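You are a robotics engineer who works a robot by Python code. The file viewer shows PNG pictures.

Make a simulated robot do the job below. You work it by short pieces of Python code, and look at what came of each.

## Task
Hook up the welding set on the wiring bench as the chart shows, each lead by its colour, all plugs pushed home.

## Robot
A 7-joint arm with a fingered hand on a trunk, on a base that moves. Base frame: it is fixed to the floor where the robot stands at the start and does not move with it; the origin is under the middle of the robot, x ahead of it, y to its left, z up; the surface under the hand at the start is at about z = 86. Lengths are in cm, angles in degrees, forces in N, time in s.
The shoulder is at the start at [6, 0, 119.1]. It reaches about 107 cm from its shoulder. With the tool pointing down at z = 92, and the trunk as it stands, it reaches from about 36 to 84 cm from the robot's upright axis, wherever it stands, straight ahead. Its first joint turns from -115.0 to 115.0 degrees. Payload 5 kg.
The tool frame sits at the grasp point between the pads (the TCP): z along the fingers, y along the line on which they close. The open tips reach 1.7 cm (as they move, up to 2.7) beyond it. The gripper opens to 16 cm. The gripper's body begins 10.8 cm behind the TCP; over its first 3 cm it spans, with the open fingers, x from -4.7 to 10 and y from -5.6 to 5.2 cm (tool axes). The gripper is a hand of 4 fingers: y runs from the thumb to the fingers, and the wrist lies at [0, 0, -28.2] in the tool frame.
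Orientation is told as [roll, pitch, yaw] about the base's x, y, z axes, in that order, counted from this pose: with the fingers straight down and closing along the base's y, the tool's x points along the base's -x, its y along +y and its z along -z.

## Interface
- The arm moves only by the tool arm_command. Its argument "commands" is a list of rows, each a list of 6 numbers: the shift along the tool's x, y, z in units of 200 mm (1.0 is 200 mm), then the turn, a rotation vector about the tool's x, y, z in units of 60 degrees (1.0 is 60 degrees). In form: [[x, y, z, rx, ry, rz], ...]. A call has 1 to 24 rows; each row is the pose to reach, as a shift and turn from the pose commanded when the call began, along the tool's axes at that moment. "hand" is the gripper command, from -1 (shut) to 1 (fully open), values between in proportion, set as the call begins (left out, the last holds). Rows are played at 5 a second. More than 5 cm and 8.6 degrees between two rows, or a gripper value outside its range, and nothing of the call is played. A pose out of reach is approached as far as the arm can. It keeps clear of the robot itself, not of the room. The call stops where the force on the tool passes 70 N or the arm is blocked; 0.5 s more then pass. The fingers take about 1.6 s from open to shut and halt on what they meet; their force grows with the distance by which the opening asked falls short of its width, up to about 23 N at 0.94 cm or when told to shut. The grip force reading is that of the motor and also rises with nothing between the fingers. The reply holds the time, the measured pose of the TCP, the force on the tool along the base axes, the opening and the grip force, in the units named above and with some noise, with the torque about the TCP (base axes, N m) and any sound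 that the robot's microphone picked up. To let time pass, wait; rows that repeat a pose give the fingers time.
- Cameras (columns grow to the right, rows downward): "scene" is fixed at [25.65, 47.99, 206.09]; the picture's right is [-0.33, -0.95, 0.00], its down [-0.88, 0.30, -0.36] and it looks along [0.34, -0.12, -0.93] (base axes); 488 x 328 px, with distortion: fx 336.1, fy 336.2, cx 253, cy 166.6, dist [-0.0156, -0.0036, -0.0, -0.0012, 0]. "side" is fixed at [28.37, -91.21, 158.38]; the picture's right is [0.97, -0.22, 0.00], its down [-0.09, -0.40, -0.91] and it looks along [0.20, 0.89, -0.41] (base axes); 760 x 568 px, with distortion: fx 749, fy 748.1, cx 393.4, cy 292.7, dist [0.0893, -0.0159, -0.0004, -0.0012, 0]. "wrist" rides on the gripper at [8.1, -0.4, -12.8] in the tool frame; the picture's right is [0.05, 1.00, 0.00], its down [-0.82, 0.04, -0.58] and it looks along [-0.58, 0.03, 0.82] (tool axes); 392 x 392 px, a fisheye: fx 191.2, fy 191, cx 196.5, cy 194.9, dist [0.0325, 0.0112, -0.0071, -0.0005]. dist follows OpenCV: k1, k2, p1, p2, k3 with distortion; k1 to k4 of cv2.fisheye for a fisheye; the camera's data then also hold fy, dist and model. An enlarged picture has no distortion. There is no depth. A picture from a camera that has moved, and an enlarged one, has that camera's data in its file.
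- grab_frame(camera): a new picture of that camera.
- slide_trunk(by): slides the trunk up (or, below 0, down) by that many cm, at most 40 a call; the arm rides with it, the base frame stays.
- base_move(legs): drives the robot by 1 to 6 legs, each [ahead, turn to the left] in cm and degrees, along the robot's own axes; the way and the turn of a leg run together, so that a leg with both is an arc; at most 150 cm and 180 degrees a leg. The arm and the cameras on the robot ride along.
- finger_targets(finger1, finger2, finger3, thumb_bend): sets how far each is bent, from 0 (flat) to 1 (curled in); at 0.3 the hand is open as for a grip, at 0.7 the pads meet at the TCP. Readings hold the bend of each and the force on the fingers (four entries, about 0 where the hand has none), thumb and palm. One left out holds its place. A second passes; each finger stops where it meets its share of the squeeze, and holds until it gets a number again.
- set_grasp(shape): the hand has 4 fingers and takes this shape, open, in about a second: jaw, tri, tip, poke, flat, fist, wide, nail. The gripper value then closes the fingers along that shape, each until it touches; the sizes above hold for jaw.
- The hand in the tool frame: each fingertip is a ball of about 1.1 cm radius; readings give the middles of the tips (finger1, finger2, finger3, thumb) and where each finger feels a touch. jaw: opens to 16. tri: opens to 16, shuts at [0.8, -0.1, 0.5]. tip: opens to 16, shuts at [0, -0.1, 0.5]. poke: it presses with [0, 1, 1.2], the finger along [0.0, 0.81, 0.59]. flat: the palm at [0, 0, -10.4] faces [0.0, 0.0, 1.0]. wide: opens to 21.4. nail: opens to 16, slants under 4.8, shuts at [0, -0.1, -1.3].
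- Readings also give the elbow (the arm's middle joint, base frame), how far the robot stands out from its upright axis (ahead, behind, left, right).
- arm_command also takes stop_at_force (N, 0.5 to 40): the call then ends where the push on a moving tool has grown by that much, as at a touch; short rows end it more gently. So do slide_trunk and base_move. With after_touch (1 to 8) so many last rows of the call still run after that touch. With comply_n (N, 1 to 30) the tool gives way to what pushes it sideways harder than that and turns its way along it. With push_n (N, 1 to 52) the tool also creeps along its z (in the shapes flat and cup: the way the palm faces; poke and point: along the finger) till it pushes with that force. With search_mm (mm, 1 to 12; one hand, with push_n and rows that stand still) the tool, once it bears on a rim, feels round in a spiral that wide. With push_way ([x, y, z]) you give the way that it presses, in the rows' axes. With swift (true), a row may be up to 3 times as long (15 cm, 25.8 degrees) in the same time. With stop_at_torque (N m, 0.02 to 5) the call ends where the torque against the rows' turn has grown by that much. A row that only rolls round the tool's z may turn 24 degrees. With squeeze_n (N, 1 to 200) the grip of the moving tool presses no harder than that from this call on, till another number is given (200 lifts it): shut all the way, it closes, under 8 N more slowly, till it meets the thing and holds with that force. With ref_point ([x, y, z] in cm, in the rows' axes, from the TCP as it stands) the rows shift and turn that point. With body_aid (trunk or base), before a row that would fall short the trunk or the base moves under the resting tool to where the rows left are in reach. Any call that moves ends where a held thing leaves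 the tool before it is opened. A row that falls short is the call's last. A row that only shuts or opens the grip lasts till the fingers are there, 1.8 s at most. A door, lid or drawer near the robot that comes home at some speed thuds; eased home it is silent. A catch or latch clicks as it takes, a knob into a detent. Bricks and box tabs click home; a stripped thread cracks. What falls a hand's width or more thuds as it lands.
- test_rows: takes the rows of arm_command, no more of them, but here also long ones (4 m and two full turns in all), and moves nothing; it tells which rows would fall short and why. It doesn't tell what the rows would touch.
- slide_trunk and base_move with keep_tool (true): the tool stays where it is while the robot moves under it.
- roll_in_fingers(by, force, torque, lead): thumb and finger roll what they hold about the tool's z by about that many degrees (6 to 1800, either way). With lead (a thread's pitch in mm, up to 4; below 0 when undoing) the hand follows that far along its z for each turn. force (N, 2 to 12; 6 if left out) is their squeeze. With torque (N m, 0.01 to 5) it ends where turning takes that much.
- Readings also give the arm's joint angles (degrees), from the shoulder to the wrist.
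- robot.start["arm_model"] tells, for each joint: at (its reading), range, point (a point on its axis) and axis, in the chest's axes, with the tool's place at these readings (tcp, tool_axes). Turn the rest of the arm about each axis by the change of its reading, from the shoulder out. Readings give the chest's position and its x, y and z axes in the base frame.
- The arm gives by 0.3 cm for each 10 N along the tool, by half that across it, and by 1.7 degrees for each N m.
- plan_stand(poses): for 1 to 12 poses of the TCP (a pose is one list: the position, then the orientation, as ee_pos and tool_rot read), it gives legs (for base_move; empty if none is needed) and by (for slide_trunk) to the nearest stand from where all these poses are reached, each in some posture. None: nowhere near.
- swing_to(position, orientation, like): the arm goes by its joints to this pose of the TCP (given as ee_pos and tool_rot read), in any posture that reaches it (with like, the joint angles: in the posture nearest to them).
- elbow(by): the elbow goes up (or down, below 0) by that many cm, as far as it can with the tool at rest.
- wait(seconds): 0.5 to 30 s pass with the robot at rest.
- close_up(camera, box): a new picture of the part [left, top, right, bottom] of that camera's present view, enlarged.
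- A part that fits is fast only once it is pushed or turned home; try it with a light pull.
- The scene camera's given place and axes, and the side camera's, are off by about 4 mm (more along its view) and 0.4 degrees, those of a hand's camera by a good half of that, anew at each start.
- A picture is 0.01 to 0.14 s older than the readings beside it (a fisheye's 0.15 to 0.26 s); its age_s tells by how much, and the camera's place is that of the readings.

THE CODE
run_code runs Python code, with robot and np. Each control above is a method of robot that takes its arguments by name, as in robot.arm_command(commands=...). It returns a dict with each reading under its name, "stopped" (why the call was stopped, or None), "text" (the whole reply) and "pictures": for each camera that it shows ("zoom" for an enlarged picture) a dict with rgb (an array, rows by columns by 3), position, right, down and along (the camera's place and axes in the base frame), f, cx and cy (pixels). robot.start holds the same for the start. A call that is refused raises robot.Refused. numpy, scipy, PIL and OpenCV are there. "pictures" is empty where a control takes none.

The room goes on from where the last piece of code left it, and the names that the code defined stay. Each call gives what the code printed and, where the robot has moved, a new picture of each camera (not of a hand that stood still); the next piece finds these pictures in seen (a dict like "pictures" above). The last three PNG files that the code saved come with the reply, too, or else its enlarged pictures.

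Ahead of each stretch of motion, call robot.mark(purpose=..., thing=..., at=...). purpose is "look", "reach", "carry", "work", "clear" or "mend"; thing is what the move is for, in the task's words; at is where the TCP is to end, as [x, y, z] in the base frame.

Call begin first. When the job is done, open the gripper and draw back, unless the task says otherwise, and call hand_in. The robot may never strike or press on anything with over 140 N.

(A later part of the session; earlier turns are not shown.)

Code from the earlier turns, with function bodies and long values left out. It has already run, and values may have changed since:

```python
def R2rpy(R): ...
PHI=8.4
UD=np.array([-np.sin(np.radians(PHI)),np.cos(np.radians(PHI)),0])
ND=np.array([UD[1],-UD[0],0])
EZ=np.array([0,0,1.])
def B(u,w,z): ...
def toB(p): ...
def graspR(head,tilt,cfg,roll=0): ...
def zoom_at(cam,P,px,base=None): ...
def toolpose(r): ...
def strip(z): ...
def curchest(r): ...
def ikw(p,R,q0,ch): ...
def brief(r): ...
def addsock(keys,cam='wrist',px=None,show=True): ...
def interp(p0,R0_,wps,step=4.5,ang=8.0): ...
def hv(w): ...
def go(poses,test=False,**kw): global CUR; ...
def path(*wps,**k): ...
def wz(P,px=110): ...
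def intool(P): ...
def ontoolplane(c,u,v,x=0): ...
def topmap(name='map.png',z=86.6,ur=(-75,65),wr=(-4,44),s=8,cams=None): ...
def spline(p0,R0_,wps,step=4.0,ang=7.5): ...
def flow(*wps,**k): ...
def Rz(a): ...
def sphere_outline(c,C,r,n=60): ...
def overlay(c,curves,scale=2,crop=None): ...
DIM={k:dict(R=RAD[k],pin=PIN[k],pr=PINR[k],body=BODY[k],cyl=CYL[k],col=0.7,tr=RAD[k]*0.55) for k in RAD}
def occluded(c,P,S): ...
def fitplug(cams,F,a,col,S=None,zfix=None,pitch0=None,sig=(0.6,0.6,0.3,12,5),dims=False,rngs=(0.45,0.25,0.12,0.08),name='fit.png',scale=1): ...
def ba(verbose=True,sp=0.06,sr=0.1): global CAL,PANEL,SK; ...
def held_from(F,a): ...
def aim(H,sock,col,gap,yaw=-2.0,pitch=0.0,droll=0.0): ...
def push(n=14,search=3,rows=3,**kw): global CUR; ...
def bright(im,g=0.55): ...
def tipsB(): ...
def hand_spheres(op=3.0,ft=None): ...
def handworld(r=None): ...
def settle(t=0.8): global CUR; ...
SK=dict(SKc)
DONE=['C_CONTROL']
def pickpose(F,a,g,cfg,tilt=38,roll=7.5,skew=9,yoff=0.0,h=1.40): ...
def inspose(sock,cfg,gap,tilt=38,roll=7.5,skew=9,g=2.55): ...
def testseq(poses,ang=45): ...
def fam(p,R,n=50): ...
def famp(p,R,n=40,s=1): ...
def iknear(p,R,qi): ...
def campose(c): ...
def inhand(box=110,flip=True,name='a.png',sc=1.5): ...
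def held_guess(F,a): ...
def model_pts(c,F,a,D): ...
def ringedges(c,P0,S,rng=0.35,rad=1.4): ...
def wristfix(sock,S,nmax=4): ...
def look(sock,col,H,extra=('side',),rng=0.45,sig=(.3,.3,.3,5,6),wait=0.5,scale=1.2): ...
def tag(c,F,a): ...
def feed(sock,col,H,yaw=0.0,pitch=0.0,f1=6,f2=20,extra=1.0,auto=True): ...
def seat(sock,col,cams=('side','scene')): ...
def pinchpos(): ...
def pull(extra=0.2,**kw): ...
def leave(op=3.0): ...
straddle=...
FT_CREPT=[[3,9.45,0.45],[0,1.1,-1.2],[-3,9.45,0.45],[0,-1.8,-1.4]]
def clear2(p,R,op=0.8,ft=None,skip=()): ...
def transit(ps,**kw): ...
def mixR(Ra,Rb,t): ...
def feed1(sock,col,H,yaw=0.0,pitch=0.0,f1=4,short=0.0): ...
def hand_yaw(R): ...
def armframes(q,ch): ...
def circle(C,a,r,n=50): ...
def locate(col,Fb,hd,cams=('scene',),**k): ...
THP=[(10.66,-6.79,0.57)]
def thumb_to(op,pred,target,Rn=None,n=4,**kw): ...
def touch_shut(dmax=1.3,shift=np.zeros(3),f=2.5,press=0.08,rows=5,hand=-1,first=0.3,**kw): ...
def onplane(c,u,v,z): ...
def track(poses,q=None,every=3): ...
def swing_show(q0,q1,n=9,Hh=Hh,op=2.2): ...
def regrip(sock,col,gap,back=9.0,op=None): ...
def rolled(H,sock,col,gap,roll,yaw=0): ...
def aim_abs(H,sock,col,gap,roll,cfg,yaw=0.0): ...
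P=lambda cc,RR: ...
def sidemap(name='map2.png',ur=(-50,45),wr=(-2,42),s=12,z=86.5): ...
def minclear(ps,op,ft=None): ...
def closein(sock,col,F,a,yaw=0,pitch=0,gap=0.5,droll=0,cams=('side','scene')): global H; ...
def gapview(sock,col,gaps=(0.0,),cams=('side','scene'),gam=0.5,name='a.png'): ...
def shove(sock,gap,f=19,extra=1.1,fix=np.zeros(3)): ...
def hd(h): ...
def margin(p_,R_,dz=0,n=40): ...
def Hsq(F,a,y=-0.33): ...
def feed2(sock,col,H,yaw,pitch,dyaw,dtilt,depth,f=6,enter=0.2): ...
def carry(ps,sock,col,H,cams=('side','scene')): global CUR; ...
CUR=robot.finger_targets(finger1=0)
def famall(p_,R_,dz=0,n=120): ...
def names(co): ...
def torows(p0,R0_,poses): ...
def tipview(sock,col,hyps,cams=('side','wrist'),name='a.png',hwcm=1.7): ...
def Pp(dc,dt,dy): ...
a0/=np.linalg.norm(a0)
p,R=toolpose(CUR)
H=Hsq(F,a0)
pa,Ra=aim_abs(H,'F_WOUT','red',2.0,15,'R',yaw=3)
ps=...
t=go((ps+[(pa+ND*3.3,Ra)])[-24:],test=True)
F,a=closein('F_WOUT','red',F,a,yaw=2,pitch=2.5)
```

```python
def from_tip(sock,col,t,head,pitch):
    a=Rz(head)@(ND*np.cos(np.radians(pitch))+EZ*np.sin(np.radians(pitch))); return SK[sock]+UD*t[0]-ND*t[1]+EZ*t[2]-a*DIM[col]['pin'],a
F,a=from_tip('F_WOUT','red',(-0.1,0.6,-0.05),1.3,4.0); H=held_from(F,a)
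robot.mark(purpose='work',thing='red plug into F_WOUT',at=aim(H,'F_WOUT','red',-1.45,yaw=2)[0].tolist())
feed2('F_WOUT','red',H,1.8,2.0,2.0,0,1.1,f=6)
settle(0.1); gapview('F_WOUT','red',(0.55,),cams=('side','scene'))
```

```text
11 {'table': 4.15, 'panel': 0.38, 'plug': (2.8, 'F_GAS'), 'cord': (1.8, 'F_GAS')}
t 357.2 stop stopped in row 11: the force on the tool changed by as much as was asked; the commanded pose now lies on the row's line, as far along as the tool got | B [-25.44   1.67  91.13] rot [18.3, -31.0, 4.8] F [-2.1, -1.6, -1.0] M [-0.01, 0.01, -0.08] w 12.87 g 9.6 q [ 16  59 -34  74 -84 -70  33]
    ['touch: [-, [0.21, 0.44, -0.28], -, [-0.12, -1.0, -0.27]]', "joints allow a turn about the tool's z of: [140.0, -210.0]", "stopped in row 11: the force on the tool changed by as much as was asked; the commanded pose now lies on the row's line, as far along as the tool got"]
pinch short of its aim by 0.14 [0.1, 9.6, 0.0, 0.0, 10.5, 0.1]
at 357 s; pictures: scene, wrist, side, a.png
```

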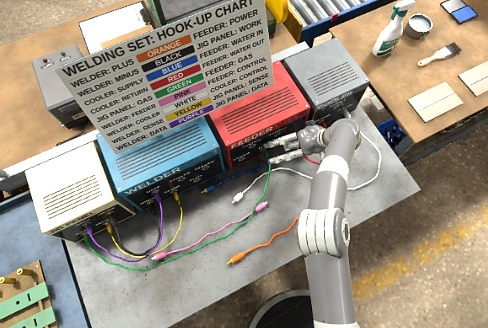

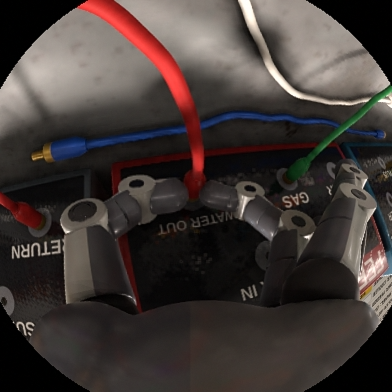

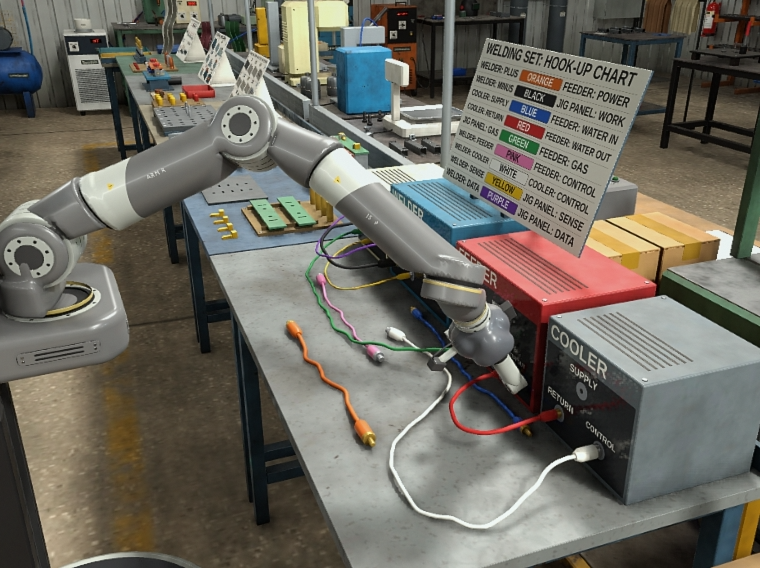

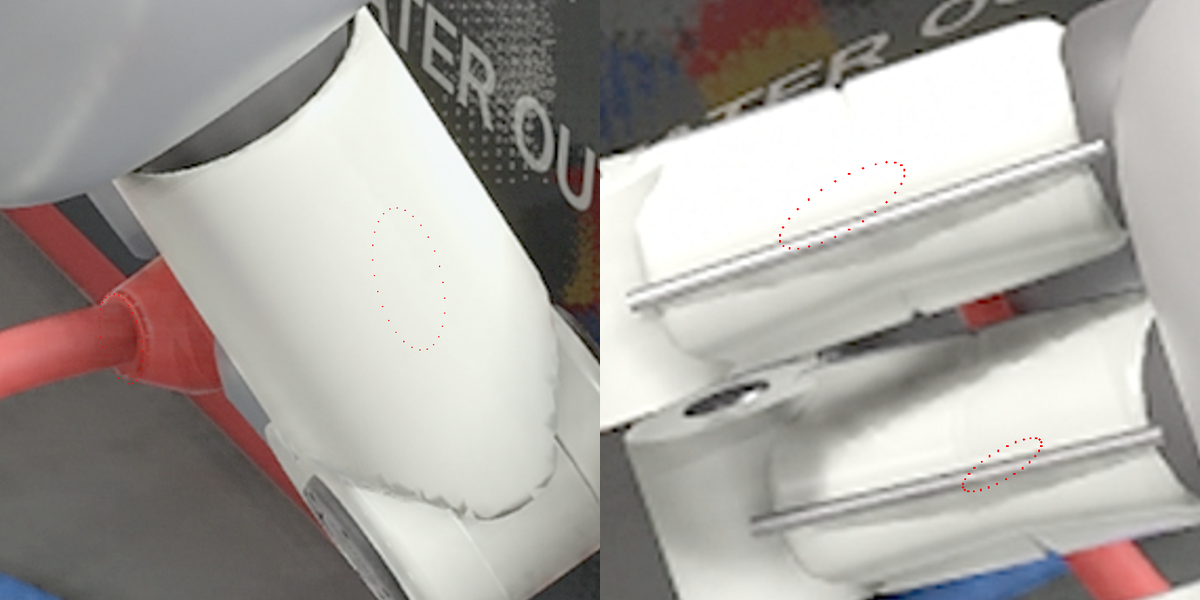

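```python
regrip('F_WOUT','red',0.5,back=11,op=2.7)
zw=inhand(flip=True); gapview('F_WOUT','red',(0.5,),name='b.png')
```

```text
home clearance {'table': 3.01, 'panel': 0.33, 'plug': (1.2, 'F_GAS'), 'cord': (-0.3, 'F_GAS')} 11.0
t 359.7 stop None | B [-24.57   2.83  90.15] rot [18.4, -32.6, 10.0] F [-0.1, -0.3, 0.1] M [-0.03, -0.04, -0.02] w 2.74 g 0.0 q [ 17  59 -32  75 -83 -72  26]
    ['touch: [-, -, -, [-0.14, -1.55, -1.19]]', "joints allow a turn about the tool's z of: [140.0, -200.0]"]
pinch - axis [0.15 3.74 0.1 ]
at 360 s; pictures: scene, wrist, side, a.png, b.png
```

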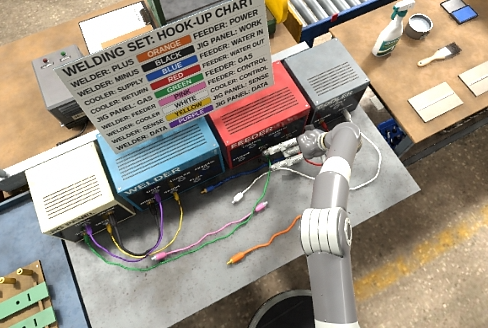

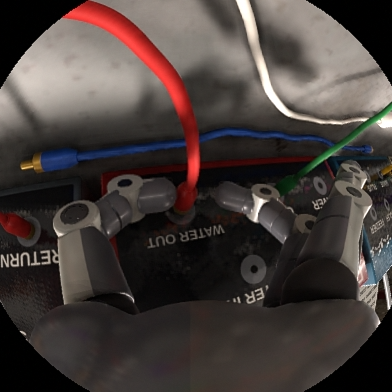

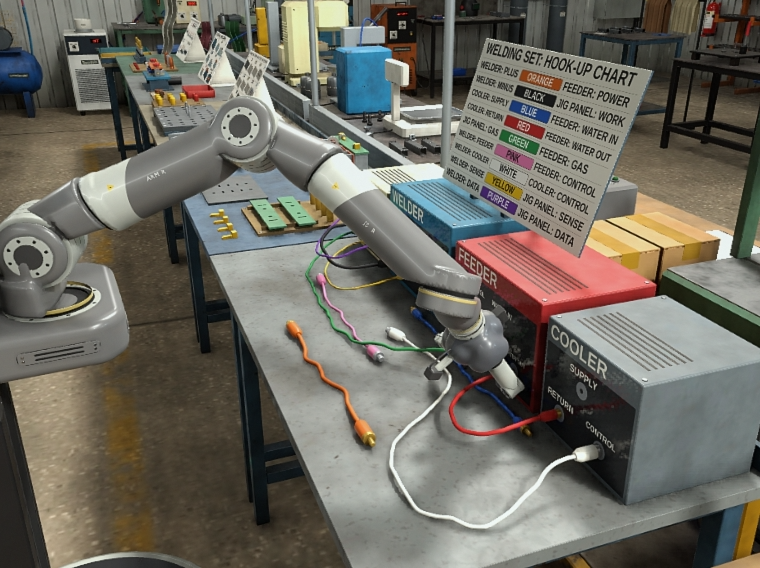

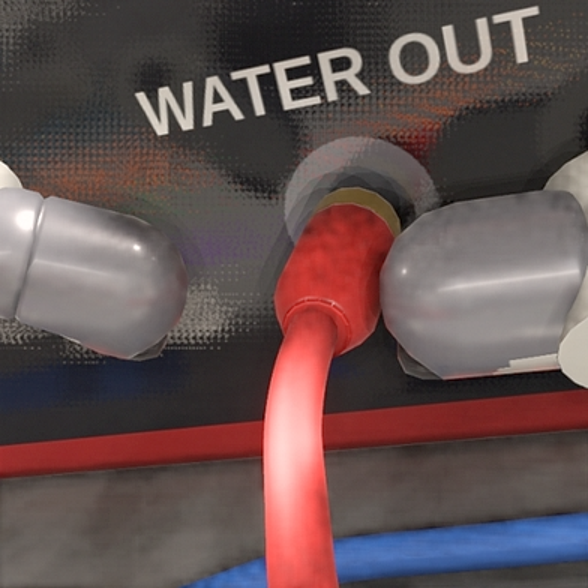

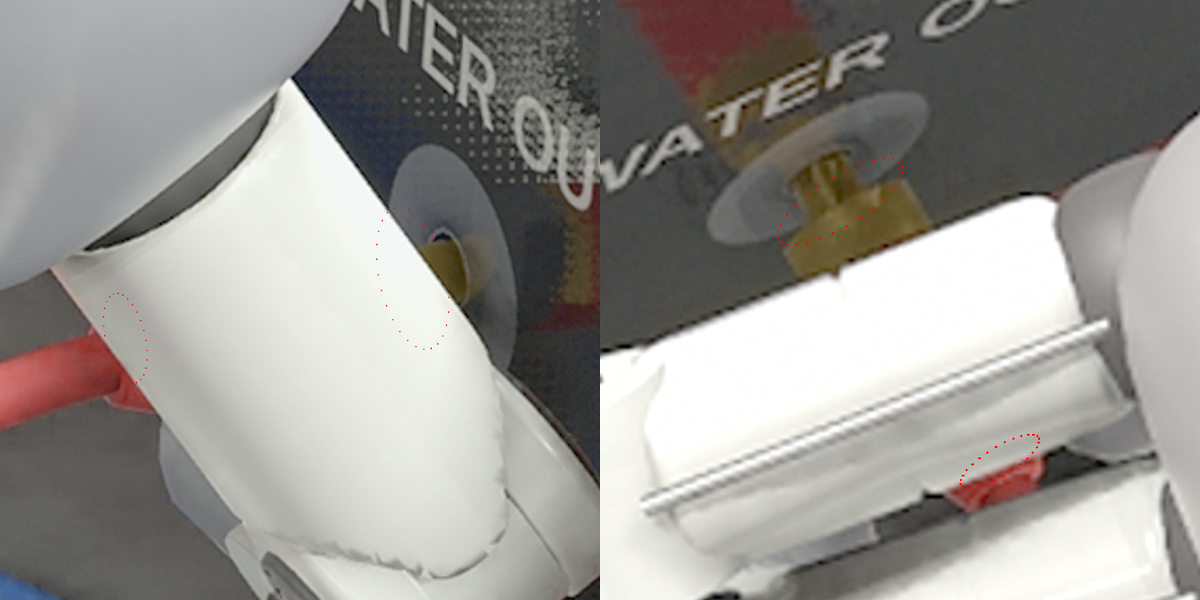

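```python
s=shove('F_WOUT',0.8,f=21,extra=1.15,fix=-UD*0.33-EZ*0.18-ND*0.22); print(s)
gapview('F_WOUT','red',(0.0,))
```

```text
t 363.3 stop stopped in row 14: the force on the tool changed by as much as was asked; the commanded pose now lies on the row's line, as far along as the tool got | B [-24.97   2.02  89.96] rot [18.0, -32.7, 9.9] F [-9.0, 1.6, 1.8] M [0.01, -0.06, -0.05] w 0.94 g 23.3 q [ 18  60 -32  73 -83 -72  28]
    ['touch: [-, [-0.28, 0.39, -1.3], -, [-0.24, -1.12, -1.23]]', "joints allow a turn about the tool's z of: [140.0, -200.0]", 'heard: snap', "stopped in row 14: the force on the tool changed by as much as was asked; the commanded pose now lies on the row's line, as far along as the tool got"]
went [-0.42 -0.73 -0.16] [0.0, 22.7, 0.1, 0.1, 19.6, 0.1] [0.19, 0.75, 0.27, 0.56]
True
at 363 s; pictures: scene, wrist, side, a.png
```

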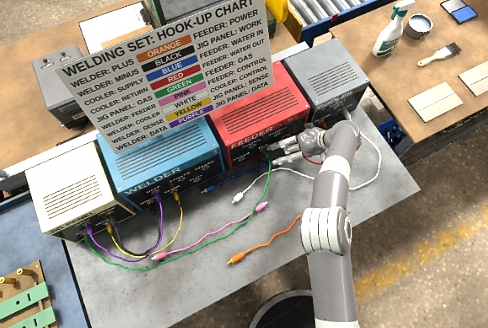

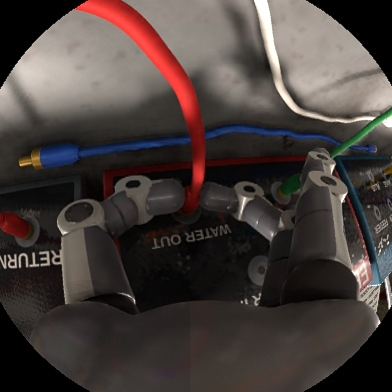

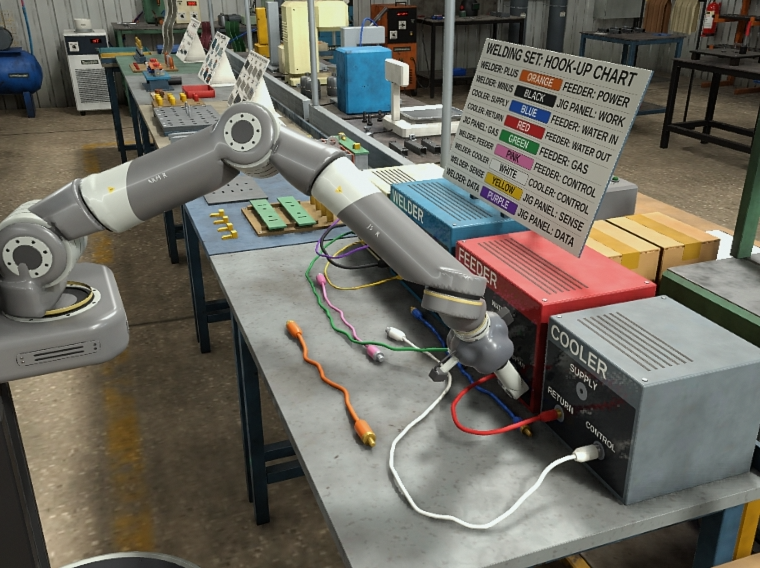

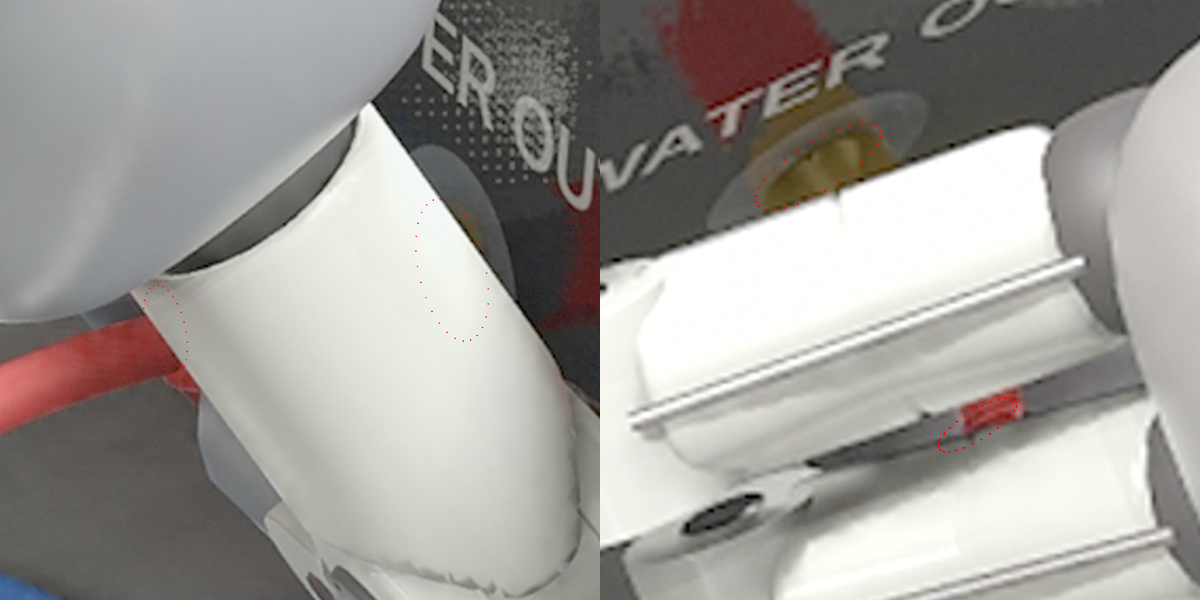

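```python
robot.mark(purpose='work',thing='light pull on red plug',at=(toolpose(CUR)[0]-ND*0.5).tolist())
pull(0.3); DONE.append('F_WOUT')
print(THP); print(PANEL)
F,a=locate('blue',(11.7,3.1),90,cams=('scene',))
print({k:toB(SK[k]).tolist() for k in ('W_PLUS','F_POWER','W_SENSE')})
```

```text
t 364.2 stop None | B [-24.76   2.09  90.08] rot [18.1, -32.7, 10.0] F [5.5, -0.2, 1.5] M [-0.03, 0.04, 0.01] w 0.6 g 22.8 q [ 17  59 -32  74 -83 -72  27]
    ['mean force: [5.55, -0.6, 1.05]', 'touch: [-, [-0.09, 0.25, -1.2], -, [-0.18, -1.16, -1.02]]', "joints allow a turn about the tool's z of: [140.0, -200.0]"]
pull: went [0.21 0.07 0.12] [0.1, 19.1, 0.1, 0.0, 21.5, 0.0] [0.19, 0.75, 0.27, 0.56]
[(10.66, -6.79, 0.57), (7.38, -5.09, 0.4), (3.41, -2.75, -0.62), (3.56, -2.91, -1.35)]
[-0.   -0.42 91.   98.01 -0.   -0.01  0.    0.  ]
blue face B [11.75  3.12 86.8 ] head 89.6 pitch 0.1 sd [0.01 0.01 0.02 0.41 0.51] n [61] {}
{'W_PLUS': [12.535010624874719, -0.4352967492713568, 90.99781244163023], 'F_POWER': [-5.49578644446669, -0.41836696968200965, 90.99781244163023], 'W_SENSE': [21.55795454329578, -0.44719606590153493, 90.99781244163023]}
at 364 s; pictures: scene, wrist, side, fit.png
```

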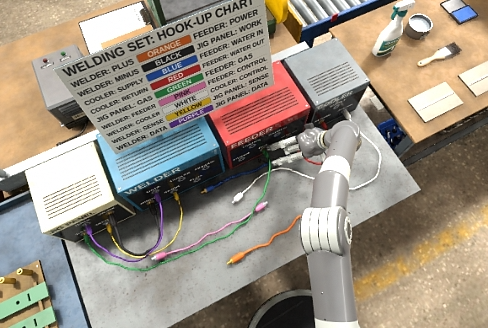

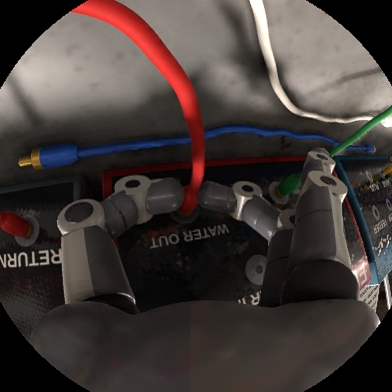

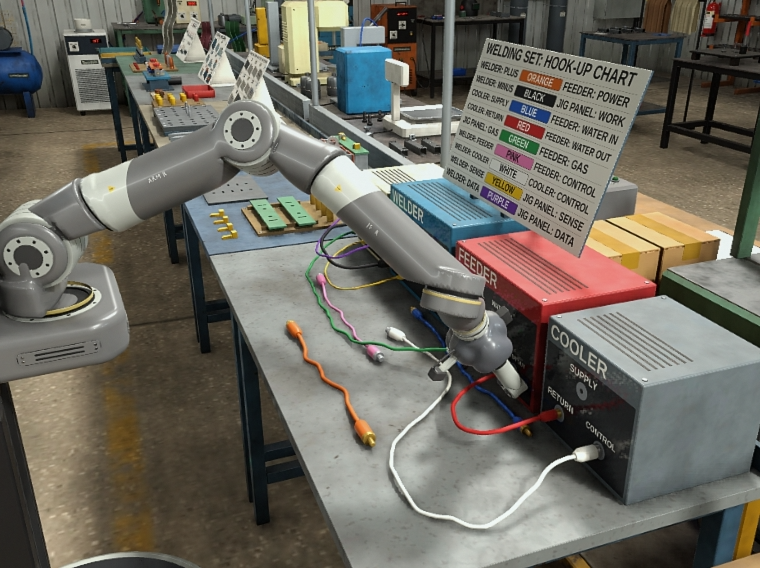

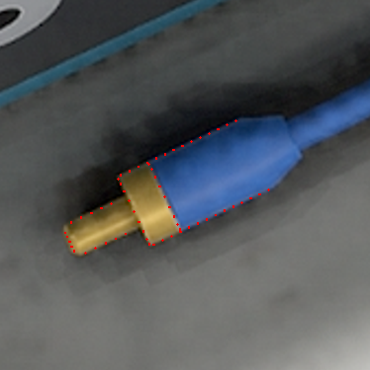

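```python
TH=np.array([0,-6.79,0.57])
def wide_clear(p_,R_):
    S=hand_spheres(3.0); S=S[[i for i in range(len(S)) if not (abs(S[i,0])<1 and S[i,2]>-10.5)]]
    E=[[0,-6.79,0.57,1.25],[0.8,-8.05,1.2,0.1],[-0.8,-8.05,1.2,0.1],[0,-7.5,-2.0,1.3],[0,-7.7,-6,1.42],[0,-5.4,-8.2,1.42],[0,6.3,0.7,1.15],[0,7.6,-2,1.15],[0,7.6,-5.5,1.2]]
    S=np.vstack([S,E]); Pw=np.array([toB(x) for x in S[:,:3]@R_.T+p_]); m=Pw[:,2]<107+S[:,3]
    n=len(E); return dict(panel=round((Pw[m,1]+0.42-S[m,3]).min(),2),knuckle=round(Pw[-5,1]+0.42-1.42,2),thumb=Pw[-n].round(1).tolist(),finger=Pw[-3].round(1).tolist(),spare=toB(p_+R_@np.array([3,12.25,-1.25])).round(1).tolist(),cam=toB(p_+R_@np.array([8.8,0,-13.6])).round(1).tolist())
R1=graspR(PHI+66,35,'R',5.5); p1=B(9.0,1.45,87.55)-R1@TH; print(wide_clear(p1,R1))
R2=graspR(PHI+96,37,'R',9); p2=B(9.7,9.6,87.5)-R2@TH; print(wide_clear(p2,R2))
for t in (0.15,0.3,0.6):
    Rm=mixR(R1,R2,t); print(t,wide_clear(B(9,1.45,87.5)*(1-t)+B(9.7,9.6,87.5)*t-Rm@TH,Rm))
p,R=toolpose(CUR); hold,wp=leave(); w0=(p-ND*1.5+EZ*2.8,R); ch=curchest(CUR)
wps=[(p-ND*6+EZ*7+UD*2,mixR(R,R1,0.1)),(B(-3,12,99),mixR(R,R1,0.75)),(p1+EZ*6-ND*1.5-UD*1,R1),(p1+EZ*2.6-ND*0.3,R1)]
ps=[w0]+spline(*w0,wps); print(len(ps),go(ps,test=True)[:60],[wide_clear(*q)['panel'] for q in ps]); q=track(ps,every=5)
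```

```text
{'panel': np.float64(0.22), 'knuckle': np.float64(0.68), 'thumb': [9.0, 1.5, 87.6], 'finger': [14.4, 13.3, 88.7], 'spare': [13.5, 20.2, 89.1], 'cam': [-2.5, 13.3, 94.7]}
{'panel': np.float64(4.81), 'knuckle': np.float64(6.48), 'thumb': [9.7, 9.6, 87.5], 'finger': [8.4, 22.5, 89.4], 'spare': [4.3, 28.0, 90.1], 'cam': [-6.4, 13.7, 94.5]}
0.15 {'panel': np.float64(1.41), 'knuckle': np.float64(1.55), 'thumb': [9.1, 2.7, 87.5], 'finger': [13.5, 14.9, 88.8], 'spare': [12.1, 21.7, 89.3], 'cam': [-3.3, 13.5, 94.7]}
0.3 {'panel': np.float64(2.41), 'knuckle': np.float64(2.41), 'thumb': [9.2, 3.9, 87.5], 'finger': [12.7, 16.4, 88.9], 'spare': [10.7, 23.1, 89.5], 'cam': [-4.1, 13.7, 94.7]}
0.6 {'panel': np.float64(4.14), 'knuckle': np.float64(4.14), 'thumb': [9.4, 6.3, 87.5], 'finger': [10.9, 19.2, 89.2], 'spare': [7.9, 25.5, 89.8], 'cam': [-5.3, 13.8, 94.7]}
13 every row is in reach
fingertips at the last pose, as now be [np.float64(1.07), np.float64(3.41), np.float64(5.01), np.float64(5.39), np.float64(5.6), np.float64(5.67), np.float64(5.59), np.float64(5.32), np.float64(4.87), np.float64(4.12), np.float64(3.12), np.float64(1.76), np.float64(0.52)]
0 [-24.76   3.59  92.88] [ 17  56 -33  77 -84 -73  27] 0.0
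5 [-11.54  11.33  98.72] [  7  41 -34  95 -91 -79   8] 0.0
10 [ 7.34 10.43 96.78] [ -8  40 -29  97 -94 -74  -1] 0.0
12 [11.43  8.02 91.27] [ -9  48 -26  91 -93 -72  -4] 0.0
at 364 s; pictures: scene, wrist, side
```

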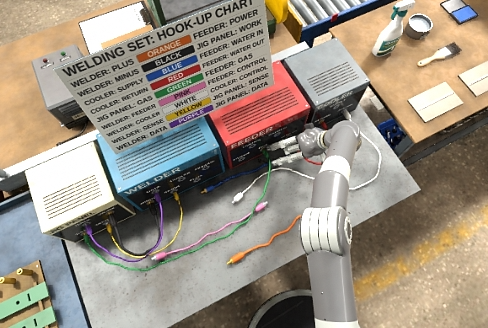

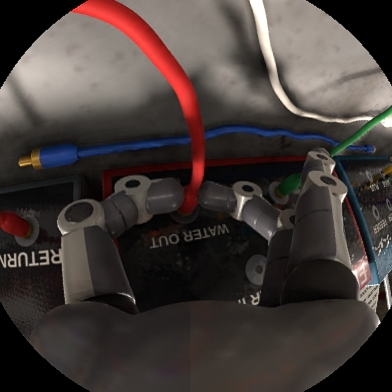

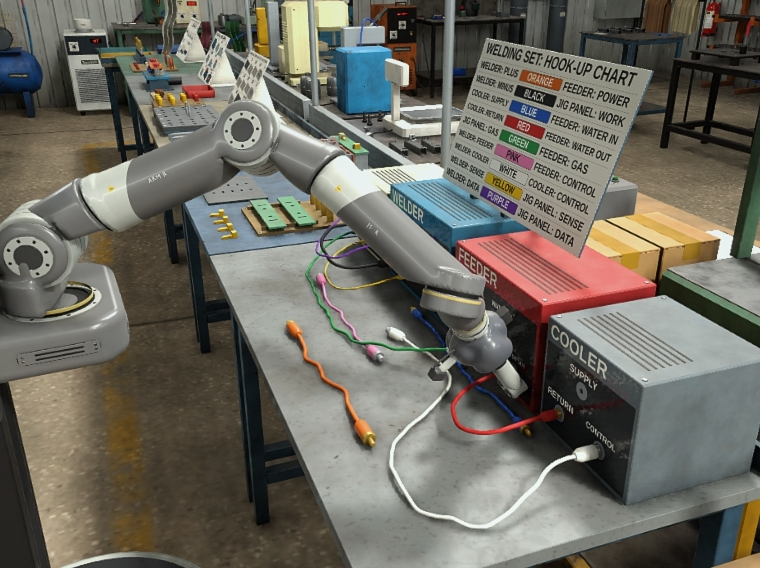

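```python
import inspect
print(DONE)
for n in ['p','R','w0','p1','R1','p2','R2','TH','F','a']:
    v=globals()[n]
    print(n, np.round(v,2) if not isinstance(v,tuple) else [np.round(x,2) if not isinstance(x,(str,)) else x for x in v])
print(len(hold), len(wps))
for w_ in wps: print([np.round(toB(w_[0]),1), np.round(R2rpy(w_[1]),1), w_[2:]])
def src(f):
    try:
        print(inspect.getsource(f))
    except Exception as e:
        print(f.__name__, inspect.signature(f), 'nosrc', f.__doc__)
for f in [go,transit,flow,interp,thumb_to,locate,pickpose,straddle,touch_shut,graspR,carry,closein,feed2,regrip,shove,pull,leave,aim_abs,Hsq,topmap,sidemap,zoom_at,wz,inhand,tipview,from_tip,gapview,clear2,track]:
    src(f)
```

```text
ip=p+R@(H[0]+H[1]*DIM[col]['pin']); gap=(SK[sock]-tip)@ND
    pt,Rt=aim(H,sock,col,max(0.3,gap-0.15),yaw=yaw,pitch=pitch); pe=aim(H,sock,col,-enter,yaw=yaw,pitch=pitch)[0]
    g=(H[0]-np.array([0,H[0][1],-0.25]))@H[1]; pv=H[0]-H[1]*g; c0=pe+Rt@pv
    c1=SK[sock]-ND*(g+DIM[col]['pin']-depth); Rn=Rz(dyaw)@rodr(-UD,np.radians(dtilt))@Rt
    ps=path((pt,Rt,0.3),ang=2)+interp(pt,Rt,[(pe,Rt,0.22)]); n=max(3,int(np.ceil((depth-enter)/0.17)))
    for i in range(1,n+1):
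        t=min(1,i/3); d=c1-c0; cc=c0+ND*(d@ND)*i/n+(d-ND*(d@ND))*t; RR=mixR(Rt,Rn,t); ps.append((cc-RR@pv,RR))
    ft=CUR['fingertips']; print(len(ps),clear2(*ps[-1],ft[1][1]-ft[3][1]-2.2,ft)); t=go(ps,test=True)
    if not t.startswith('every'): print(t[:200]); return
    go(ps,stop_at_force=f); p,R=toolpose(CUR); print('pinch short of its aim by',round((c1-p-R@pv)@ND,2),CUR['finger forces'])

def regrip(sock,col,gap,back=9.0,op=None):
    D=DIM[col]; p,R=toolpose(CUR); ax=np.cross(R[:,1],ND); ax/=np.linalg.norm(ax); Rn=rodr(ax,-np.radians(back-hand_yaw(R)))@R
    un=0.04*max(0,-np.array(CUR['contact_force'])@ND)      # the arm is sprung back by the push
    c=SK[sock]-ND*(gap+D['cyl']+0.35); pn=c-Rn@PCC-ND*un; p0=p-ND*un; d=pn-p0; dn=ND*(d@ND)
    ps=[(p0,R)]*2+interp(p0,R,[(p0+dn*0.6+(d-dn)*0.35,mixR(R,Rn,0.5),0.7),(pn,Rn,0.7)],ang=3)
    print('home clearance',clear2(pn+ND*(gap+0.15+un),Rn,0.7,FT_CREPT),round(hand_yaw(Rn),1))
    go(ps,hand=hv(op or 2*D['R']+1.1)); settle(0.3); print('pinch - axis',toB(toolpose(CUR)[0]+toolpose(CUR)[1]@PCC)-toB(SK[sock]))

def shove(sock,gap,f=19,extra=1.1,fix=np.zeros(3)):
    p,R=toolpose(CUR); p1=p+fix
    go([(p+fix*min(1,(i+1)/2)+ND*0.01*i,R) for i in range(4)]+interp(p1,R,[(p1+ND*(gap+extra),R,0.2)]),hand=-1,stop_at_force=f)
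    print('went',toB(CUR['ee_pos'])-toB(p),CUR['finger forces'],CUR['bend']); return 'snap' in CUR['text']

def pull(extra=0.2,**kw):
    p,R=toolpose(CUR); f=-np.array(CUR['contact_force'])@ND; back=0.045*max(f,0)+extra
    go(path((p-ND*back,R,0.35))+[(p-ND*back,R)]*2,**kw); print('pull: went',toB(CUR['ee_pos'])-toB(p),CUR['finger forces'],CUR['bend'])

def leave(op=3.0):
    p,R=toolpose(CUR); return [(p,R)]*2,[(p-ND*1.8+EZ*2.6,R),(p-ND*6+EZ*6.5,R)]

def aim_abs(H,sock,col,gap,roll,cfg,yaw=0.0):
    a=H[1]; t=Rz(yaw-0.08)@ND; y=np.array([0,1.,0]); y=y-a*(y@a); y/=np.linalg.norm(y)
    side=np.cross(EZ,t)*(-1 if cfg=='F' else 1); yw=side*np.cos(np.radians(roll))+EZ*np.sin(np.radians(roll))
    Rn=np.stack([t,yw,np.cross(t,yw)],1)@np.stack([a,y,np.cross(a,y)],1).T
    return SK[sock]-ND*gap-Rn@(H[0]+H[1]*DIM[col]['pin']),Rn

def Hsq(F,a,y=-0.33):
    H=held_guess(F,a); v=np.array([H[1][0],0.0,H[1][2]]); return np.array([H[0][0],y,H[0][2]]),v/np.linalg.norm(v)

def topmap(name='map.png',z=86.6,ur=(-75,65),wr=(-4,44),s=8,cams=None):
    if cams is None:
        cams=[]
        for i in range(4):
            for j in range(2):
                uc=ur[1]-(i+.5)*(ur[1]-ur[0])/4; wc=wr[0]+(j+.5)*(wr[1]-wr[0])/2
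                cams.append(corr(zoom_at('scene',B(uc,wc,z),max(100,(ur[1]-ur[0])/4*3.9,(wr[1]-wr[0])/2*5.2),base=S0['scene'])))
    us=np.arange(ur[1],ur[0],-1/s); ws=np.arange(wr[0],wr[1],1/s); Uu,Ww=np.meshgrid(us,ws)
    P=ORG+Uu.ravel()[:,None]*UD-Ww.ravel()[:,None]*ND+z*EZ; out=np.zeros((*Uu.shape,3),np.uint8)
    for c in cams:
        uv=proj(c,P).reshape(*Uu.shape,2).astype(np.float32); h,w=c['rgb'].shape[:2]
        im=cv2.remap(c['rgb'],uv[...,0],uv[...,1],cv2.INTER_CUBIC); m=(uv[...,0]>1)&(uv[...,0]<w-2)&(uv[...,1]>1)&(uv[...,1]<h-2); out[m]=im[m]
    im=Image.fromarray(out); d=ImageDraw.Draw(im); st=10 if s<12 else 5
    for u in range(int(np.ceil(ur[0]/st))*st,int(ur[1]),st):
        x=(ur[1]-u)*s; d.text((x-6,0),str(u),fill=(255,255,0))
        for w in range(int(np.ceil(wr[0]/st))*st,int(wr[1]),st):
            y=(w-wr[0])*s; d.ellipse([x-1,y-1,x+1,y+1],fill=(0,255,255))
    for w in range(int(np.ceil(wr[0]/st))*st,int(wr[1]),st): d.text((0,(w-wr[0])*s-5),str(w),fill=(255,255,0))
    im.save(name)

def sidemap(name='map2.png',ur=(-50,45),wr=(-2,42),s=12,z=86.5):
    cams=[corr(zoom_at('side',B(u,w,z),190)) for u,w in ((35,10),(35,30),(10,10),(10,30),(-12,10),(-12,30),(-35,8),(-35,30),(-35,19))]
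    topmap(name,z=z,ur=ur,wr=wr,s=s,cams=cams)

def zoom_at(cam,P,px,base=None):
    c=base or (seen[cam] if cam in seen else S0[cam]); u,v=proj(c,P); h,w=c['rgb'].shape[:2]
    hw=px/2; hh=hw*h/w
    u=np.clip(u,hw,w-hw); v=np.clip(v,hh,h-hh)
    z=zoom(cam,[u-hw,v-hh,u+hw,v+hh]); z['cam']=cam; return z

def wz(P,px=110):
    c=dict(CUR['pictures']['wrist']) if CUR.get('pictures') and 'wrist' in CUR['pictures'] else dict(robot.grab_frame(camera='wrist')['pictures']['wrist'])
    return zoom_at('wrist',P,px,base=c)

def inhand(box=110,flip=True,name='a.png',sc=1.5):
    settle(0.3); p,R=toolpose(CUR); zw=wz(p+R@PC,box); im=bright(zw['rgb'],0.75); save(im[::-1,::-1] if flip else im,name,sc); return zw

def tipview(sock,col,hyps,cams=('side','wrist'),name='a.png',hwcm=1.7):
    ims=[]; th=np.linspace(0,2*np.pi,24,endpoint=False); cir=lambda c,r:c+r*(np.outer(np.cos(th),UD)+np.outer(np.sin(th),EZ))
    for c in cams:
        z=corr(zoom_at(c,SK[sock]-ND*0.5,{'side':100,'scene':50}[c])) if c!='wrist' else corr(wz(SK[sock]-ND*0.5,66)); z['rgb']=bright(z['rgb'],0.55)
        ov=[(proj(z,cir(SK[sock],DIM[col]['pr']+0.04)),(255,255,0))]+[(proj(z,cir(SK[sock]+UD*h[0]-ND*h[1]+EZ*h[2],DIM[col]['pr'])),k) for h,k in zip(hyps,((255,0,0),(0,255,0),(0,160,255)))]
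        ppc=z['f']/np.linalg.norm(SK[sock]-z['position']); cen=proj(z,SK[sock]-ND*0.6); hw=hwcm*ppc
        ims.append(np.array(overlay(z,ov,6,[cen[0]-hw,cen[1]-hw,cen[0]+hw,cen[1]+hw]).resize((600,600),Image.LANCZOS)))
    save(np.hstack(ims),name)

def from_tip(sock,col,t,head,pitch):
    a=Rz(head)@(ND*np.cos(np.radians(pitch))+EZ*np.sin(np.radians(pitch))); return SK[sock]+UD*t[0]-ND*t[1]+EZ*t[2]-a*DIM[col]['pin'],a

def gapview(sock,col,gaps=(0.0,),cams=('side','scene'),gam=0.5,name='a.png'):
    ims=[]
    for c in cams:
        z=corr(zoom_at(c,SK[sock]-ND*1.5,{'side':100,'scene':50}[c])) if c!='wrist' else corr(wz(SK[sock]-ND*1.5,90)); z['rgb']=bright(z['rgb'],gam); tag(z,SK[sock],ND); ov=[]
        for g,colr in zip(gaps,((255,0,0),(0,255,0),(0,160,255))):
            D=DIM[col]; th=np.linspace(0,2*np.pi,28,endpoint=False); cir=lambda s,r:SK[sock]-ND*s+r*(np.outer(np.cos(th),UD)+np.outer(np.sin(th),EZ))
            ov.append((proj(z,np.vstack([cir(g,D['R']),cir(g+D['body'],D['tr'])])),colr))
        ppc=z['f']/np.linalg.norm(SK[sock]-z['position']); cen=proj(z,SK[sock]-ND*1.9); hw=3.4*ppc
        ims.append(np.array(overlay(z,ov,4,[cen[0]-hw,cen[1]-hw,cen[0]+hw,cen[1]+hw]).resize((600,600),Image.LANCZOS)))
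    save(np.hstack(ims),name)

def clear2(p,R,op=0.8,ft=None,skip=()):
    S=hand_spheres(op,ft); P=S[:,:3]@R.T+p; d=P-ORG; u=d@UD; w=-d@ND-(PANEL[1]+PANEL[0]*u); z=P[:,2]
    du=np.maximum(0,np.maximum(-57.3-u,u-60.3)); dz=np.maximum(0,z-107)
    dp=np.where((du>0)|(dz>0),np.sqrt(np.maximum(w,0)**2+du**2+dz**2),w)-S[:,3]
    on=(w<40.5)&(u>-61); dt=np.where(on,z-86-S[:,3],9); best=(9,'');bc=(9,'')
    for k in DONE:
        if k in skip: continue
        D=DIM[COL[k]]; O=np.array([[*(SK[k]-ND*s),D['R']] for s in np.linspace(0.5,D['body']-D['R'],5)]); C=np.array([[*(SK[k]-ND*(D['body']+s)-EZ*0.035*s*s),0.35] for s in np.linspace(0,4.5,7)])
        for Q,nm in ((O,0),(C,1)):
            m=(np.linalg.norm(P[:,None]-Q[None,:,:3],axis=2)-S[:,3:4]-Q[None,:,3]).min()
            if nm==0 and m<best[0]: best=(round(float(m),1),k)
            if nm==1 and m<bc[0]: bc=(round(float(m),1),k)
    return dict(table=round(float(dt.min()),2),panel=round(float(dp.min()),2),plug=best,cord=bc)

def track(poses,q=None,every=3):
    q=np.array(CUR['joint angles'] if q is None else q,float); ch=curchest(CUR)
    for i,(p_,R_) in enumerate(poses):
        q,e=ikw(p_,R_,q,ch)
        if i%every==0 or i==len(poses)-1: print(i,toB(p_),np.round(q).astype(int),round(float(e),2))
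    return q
at 364 s; pictures: none, as the robot has not moved
```

```python
print(DONE)
for n in ['p','p1','p2']:
    print(n, toB(globals()[n]))
print(R2rpy(R),R2rpy(R1),R2rpy(R2),TH,toB(F),a)
print(len(hold), len(wps), toB(w0[0]))
for w_ in wps: print([np.round(toB(w_[0]),1), np.round(R2rpy(w_[1]),1), w_[2:]])
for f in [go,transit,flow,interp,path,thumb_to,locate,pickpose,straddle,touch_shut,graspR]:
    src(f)
```

```text
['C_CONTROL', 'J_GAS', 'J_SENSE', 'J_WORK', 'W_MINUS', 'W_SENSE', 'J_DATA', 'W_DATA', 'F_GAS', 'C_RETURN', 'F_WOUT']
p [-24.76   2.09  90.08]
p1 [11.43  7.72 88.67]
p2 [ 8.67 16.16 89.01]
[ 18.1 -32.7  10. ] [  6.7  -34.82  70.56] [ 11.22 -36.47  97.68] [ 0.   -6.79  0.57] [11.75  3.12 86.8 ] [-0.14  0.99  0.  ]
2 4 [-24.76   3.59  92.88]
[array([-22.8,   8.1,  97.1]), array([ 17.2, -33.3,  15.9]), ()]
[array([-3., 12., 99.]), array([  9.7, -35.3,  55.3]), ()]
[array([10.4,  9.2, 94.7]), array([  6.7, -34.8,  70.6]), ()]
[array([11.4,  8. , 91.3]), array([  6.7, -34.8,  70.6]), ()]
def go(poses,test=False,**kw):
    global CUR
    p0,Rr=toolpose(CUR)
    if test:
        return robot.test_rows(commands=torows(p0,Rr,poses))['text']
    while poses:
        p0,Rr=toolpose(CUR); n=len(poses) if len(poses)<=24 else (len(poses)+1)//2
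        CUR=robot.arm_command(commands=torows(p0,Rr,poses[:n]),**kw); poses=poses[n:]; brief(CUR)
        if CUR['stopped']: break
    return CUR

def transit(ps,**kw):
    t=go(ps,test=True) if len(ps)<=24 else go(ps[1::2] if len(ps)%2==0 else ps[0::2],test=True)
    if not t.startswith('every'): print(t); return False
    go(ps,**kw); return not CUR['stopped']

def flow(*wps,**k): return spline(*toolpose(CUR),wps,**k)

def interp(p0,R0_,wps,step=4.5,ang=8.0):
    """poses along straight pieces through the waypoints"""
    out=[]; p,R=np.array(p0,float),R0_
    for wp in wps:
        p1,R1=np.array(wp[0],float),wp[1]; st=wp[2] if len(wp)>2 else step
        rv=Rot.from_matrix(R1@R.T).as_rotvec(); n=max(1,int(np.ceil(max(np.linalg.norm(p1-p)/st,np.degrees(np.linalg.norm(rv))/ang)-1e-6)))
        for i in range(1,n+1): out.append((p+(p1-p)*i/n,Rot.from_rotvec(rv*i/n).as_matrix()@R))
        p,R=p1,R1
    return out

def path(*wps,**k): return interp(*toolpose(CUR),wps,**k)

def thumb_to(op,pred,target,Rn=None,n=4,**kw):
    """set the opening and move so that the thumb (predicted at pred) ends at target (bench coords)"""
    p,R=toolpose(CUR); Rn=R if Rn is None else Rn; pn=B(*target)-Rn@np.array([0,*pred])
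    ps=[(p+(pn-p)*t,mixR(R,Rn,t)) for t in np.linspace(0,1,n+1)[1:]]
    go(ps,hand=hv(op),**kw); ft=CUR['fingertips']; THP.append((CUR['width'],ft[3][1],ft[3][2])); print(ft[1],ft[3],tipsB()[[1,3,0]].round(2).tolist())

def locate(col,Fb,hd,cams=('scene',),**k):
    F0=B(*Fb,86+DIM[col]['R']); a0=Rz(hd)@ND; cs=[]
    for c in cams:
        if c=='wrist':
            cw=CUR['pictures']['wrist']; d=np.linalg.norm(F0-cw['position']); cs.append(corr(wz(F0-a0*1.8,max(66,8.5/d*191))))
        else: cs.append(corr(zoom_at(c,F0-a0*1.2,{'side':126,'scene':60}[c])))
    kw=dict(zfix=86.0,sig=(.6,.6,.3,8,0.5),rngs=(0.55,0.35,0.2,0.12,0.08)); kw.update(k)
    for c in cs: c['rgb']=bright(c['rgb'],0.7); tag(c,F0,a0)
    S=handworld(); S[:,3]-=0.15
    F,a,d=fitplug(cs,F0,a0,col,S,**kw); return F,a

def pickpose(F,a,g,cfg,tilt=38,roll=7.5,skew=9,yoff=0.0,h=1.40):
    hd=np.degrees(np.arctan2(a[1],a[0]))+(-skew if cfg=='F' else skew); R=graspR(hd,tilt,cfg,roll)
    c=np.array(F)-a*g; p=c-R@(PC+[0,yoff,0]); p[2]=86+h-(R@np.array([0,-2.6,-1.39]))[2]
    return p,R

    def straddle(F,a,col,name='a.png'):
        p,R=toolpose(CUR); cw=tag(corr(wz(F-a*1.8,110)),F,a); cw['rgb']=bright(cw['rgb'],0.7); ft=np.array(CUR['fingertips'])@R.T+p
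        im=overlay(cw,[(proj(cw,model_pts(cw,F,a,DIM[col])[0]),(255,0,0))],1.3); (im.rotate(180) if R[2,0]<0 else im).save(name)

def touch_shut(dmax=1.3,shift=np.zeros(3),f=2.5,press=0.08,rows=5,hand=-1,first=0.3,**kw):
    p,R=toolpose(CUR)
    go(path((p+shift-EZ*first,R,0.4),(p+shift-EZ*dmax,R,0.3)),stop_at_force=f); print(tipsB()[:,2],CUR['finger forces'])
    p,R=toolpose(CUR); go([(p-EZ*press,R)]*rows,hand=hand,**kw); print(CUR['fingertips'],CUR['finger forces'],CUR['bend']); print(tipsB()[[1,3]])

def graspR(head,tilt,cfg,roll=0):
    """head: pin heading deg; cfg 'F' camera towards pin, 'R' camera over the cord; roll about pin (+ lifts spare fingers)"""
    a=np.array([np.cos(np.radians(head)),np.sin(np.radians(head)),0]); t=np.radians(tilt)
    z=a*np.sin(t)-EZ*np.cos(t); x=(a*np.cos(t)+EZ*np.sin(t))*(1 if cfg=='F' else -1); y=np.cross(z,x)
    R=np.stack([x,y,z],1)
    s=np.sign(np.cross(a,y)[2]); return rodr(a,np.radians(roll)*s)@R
at 364 s; pictures: none, as the robot has not moved
```

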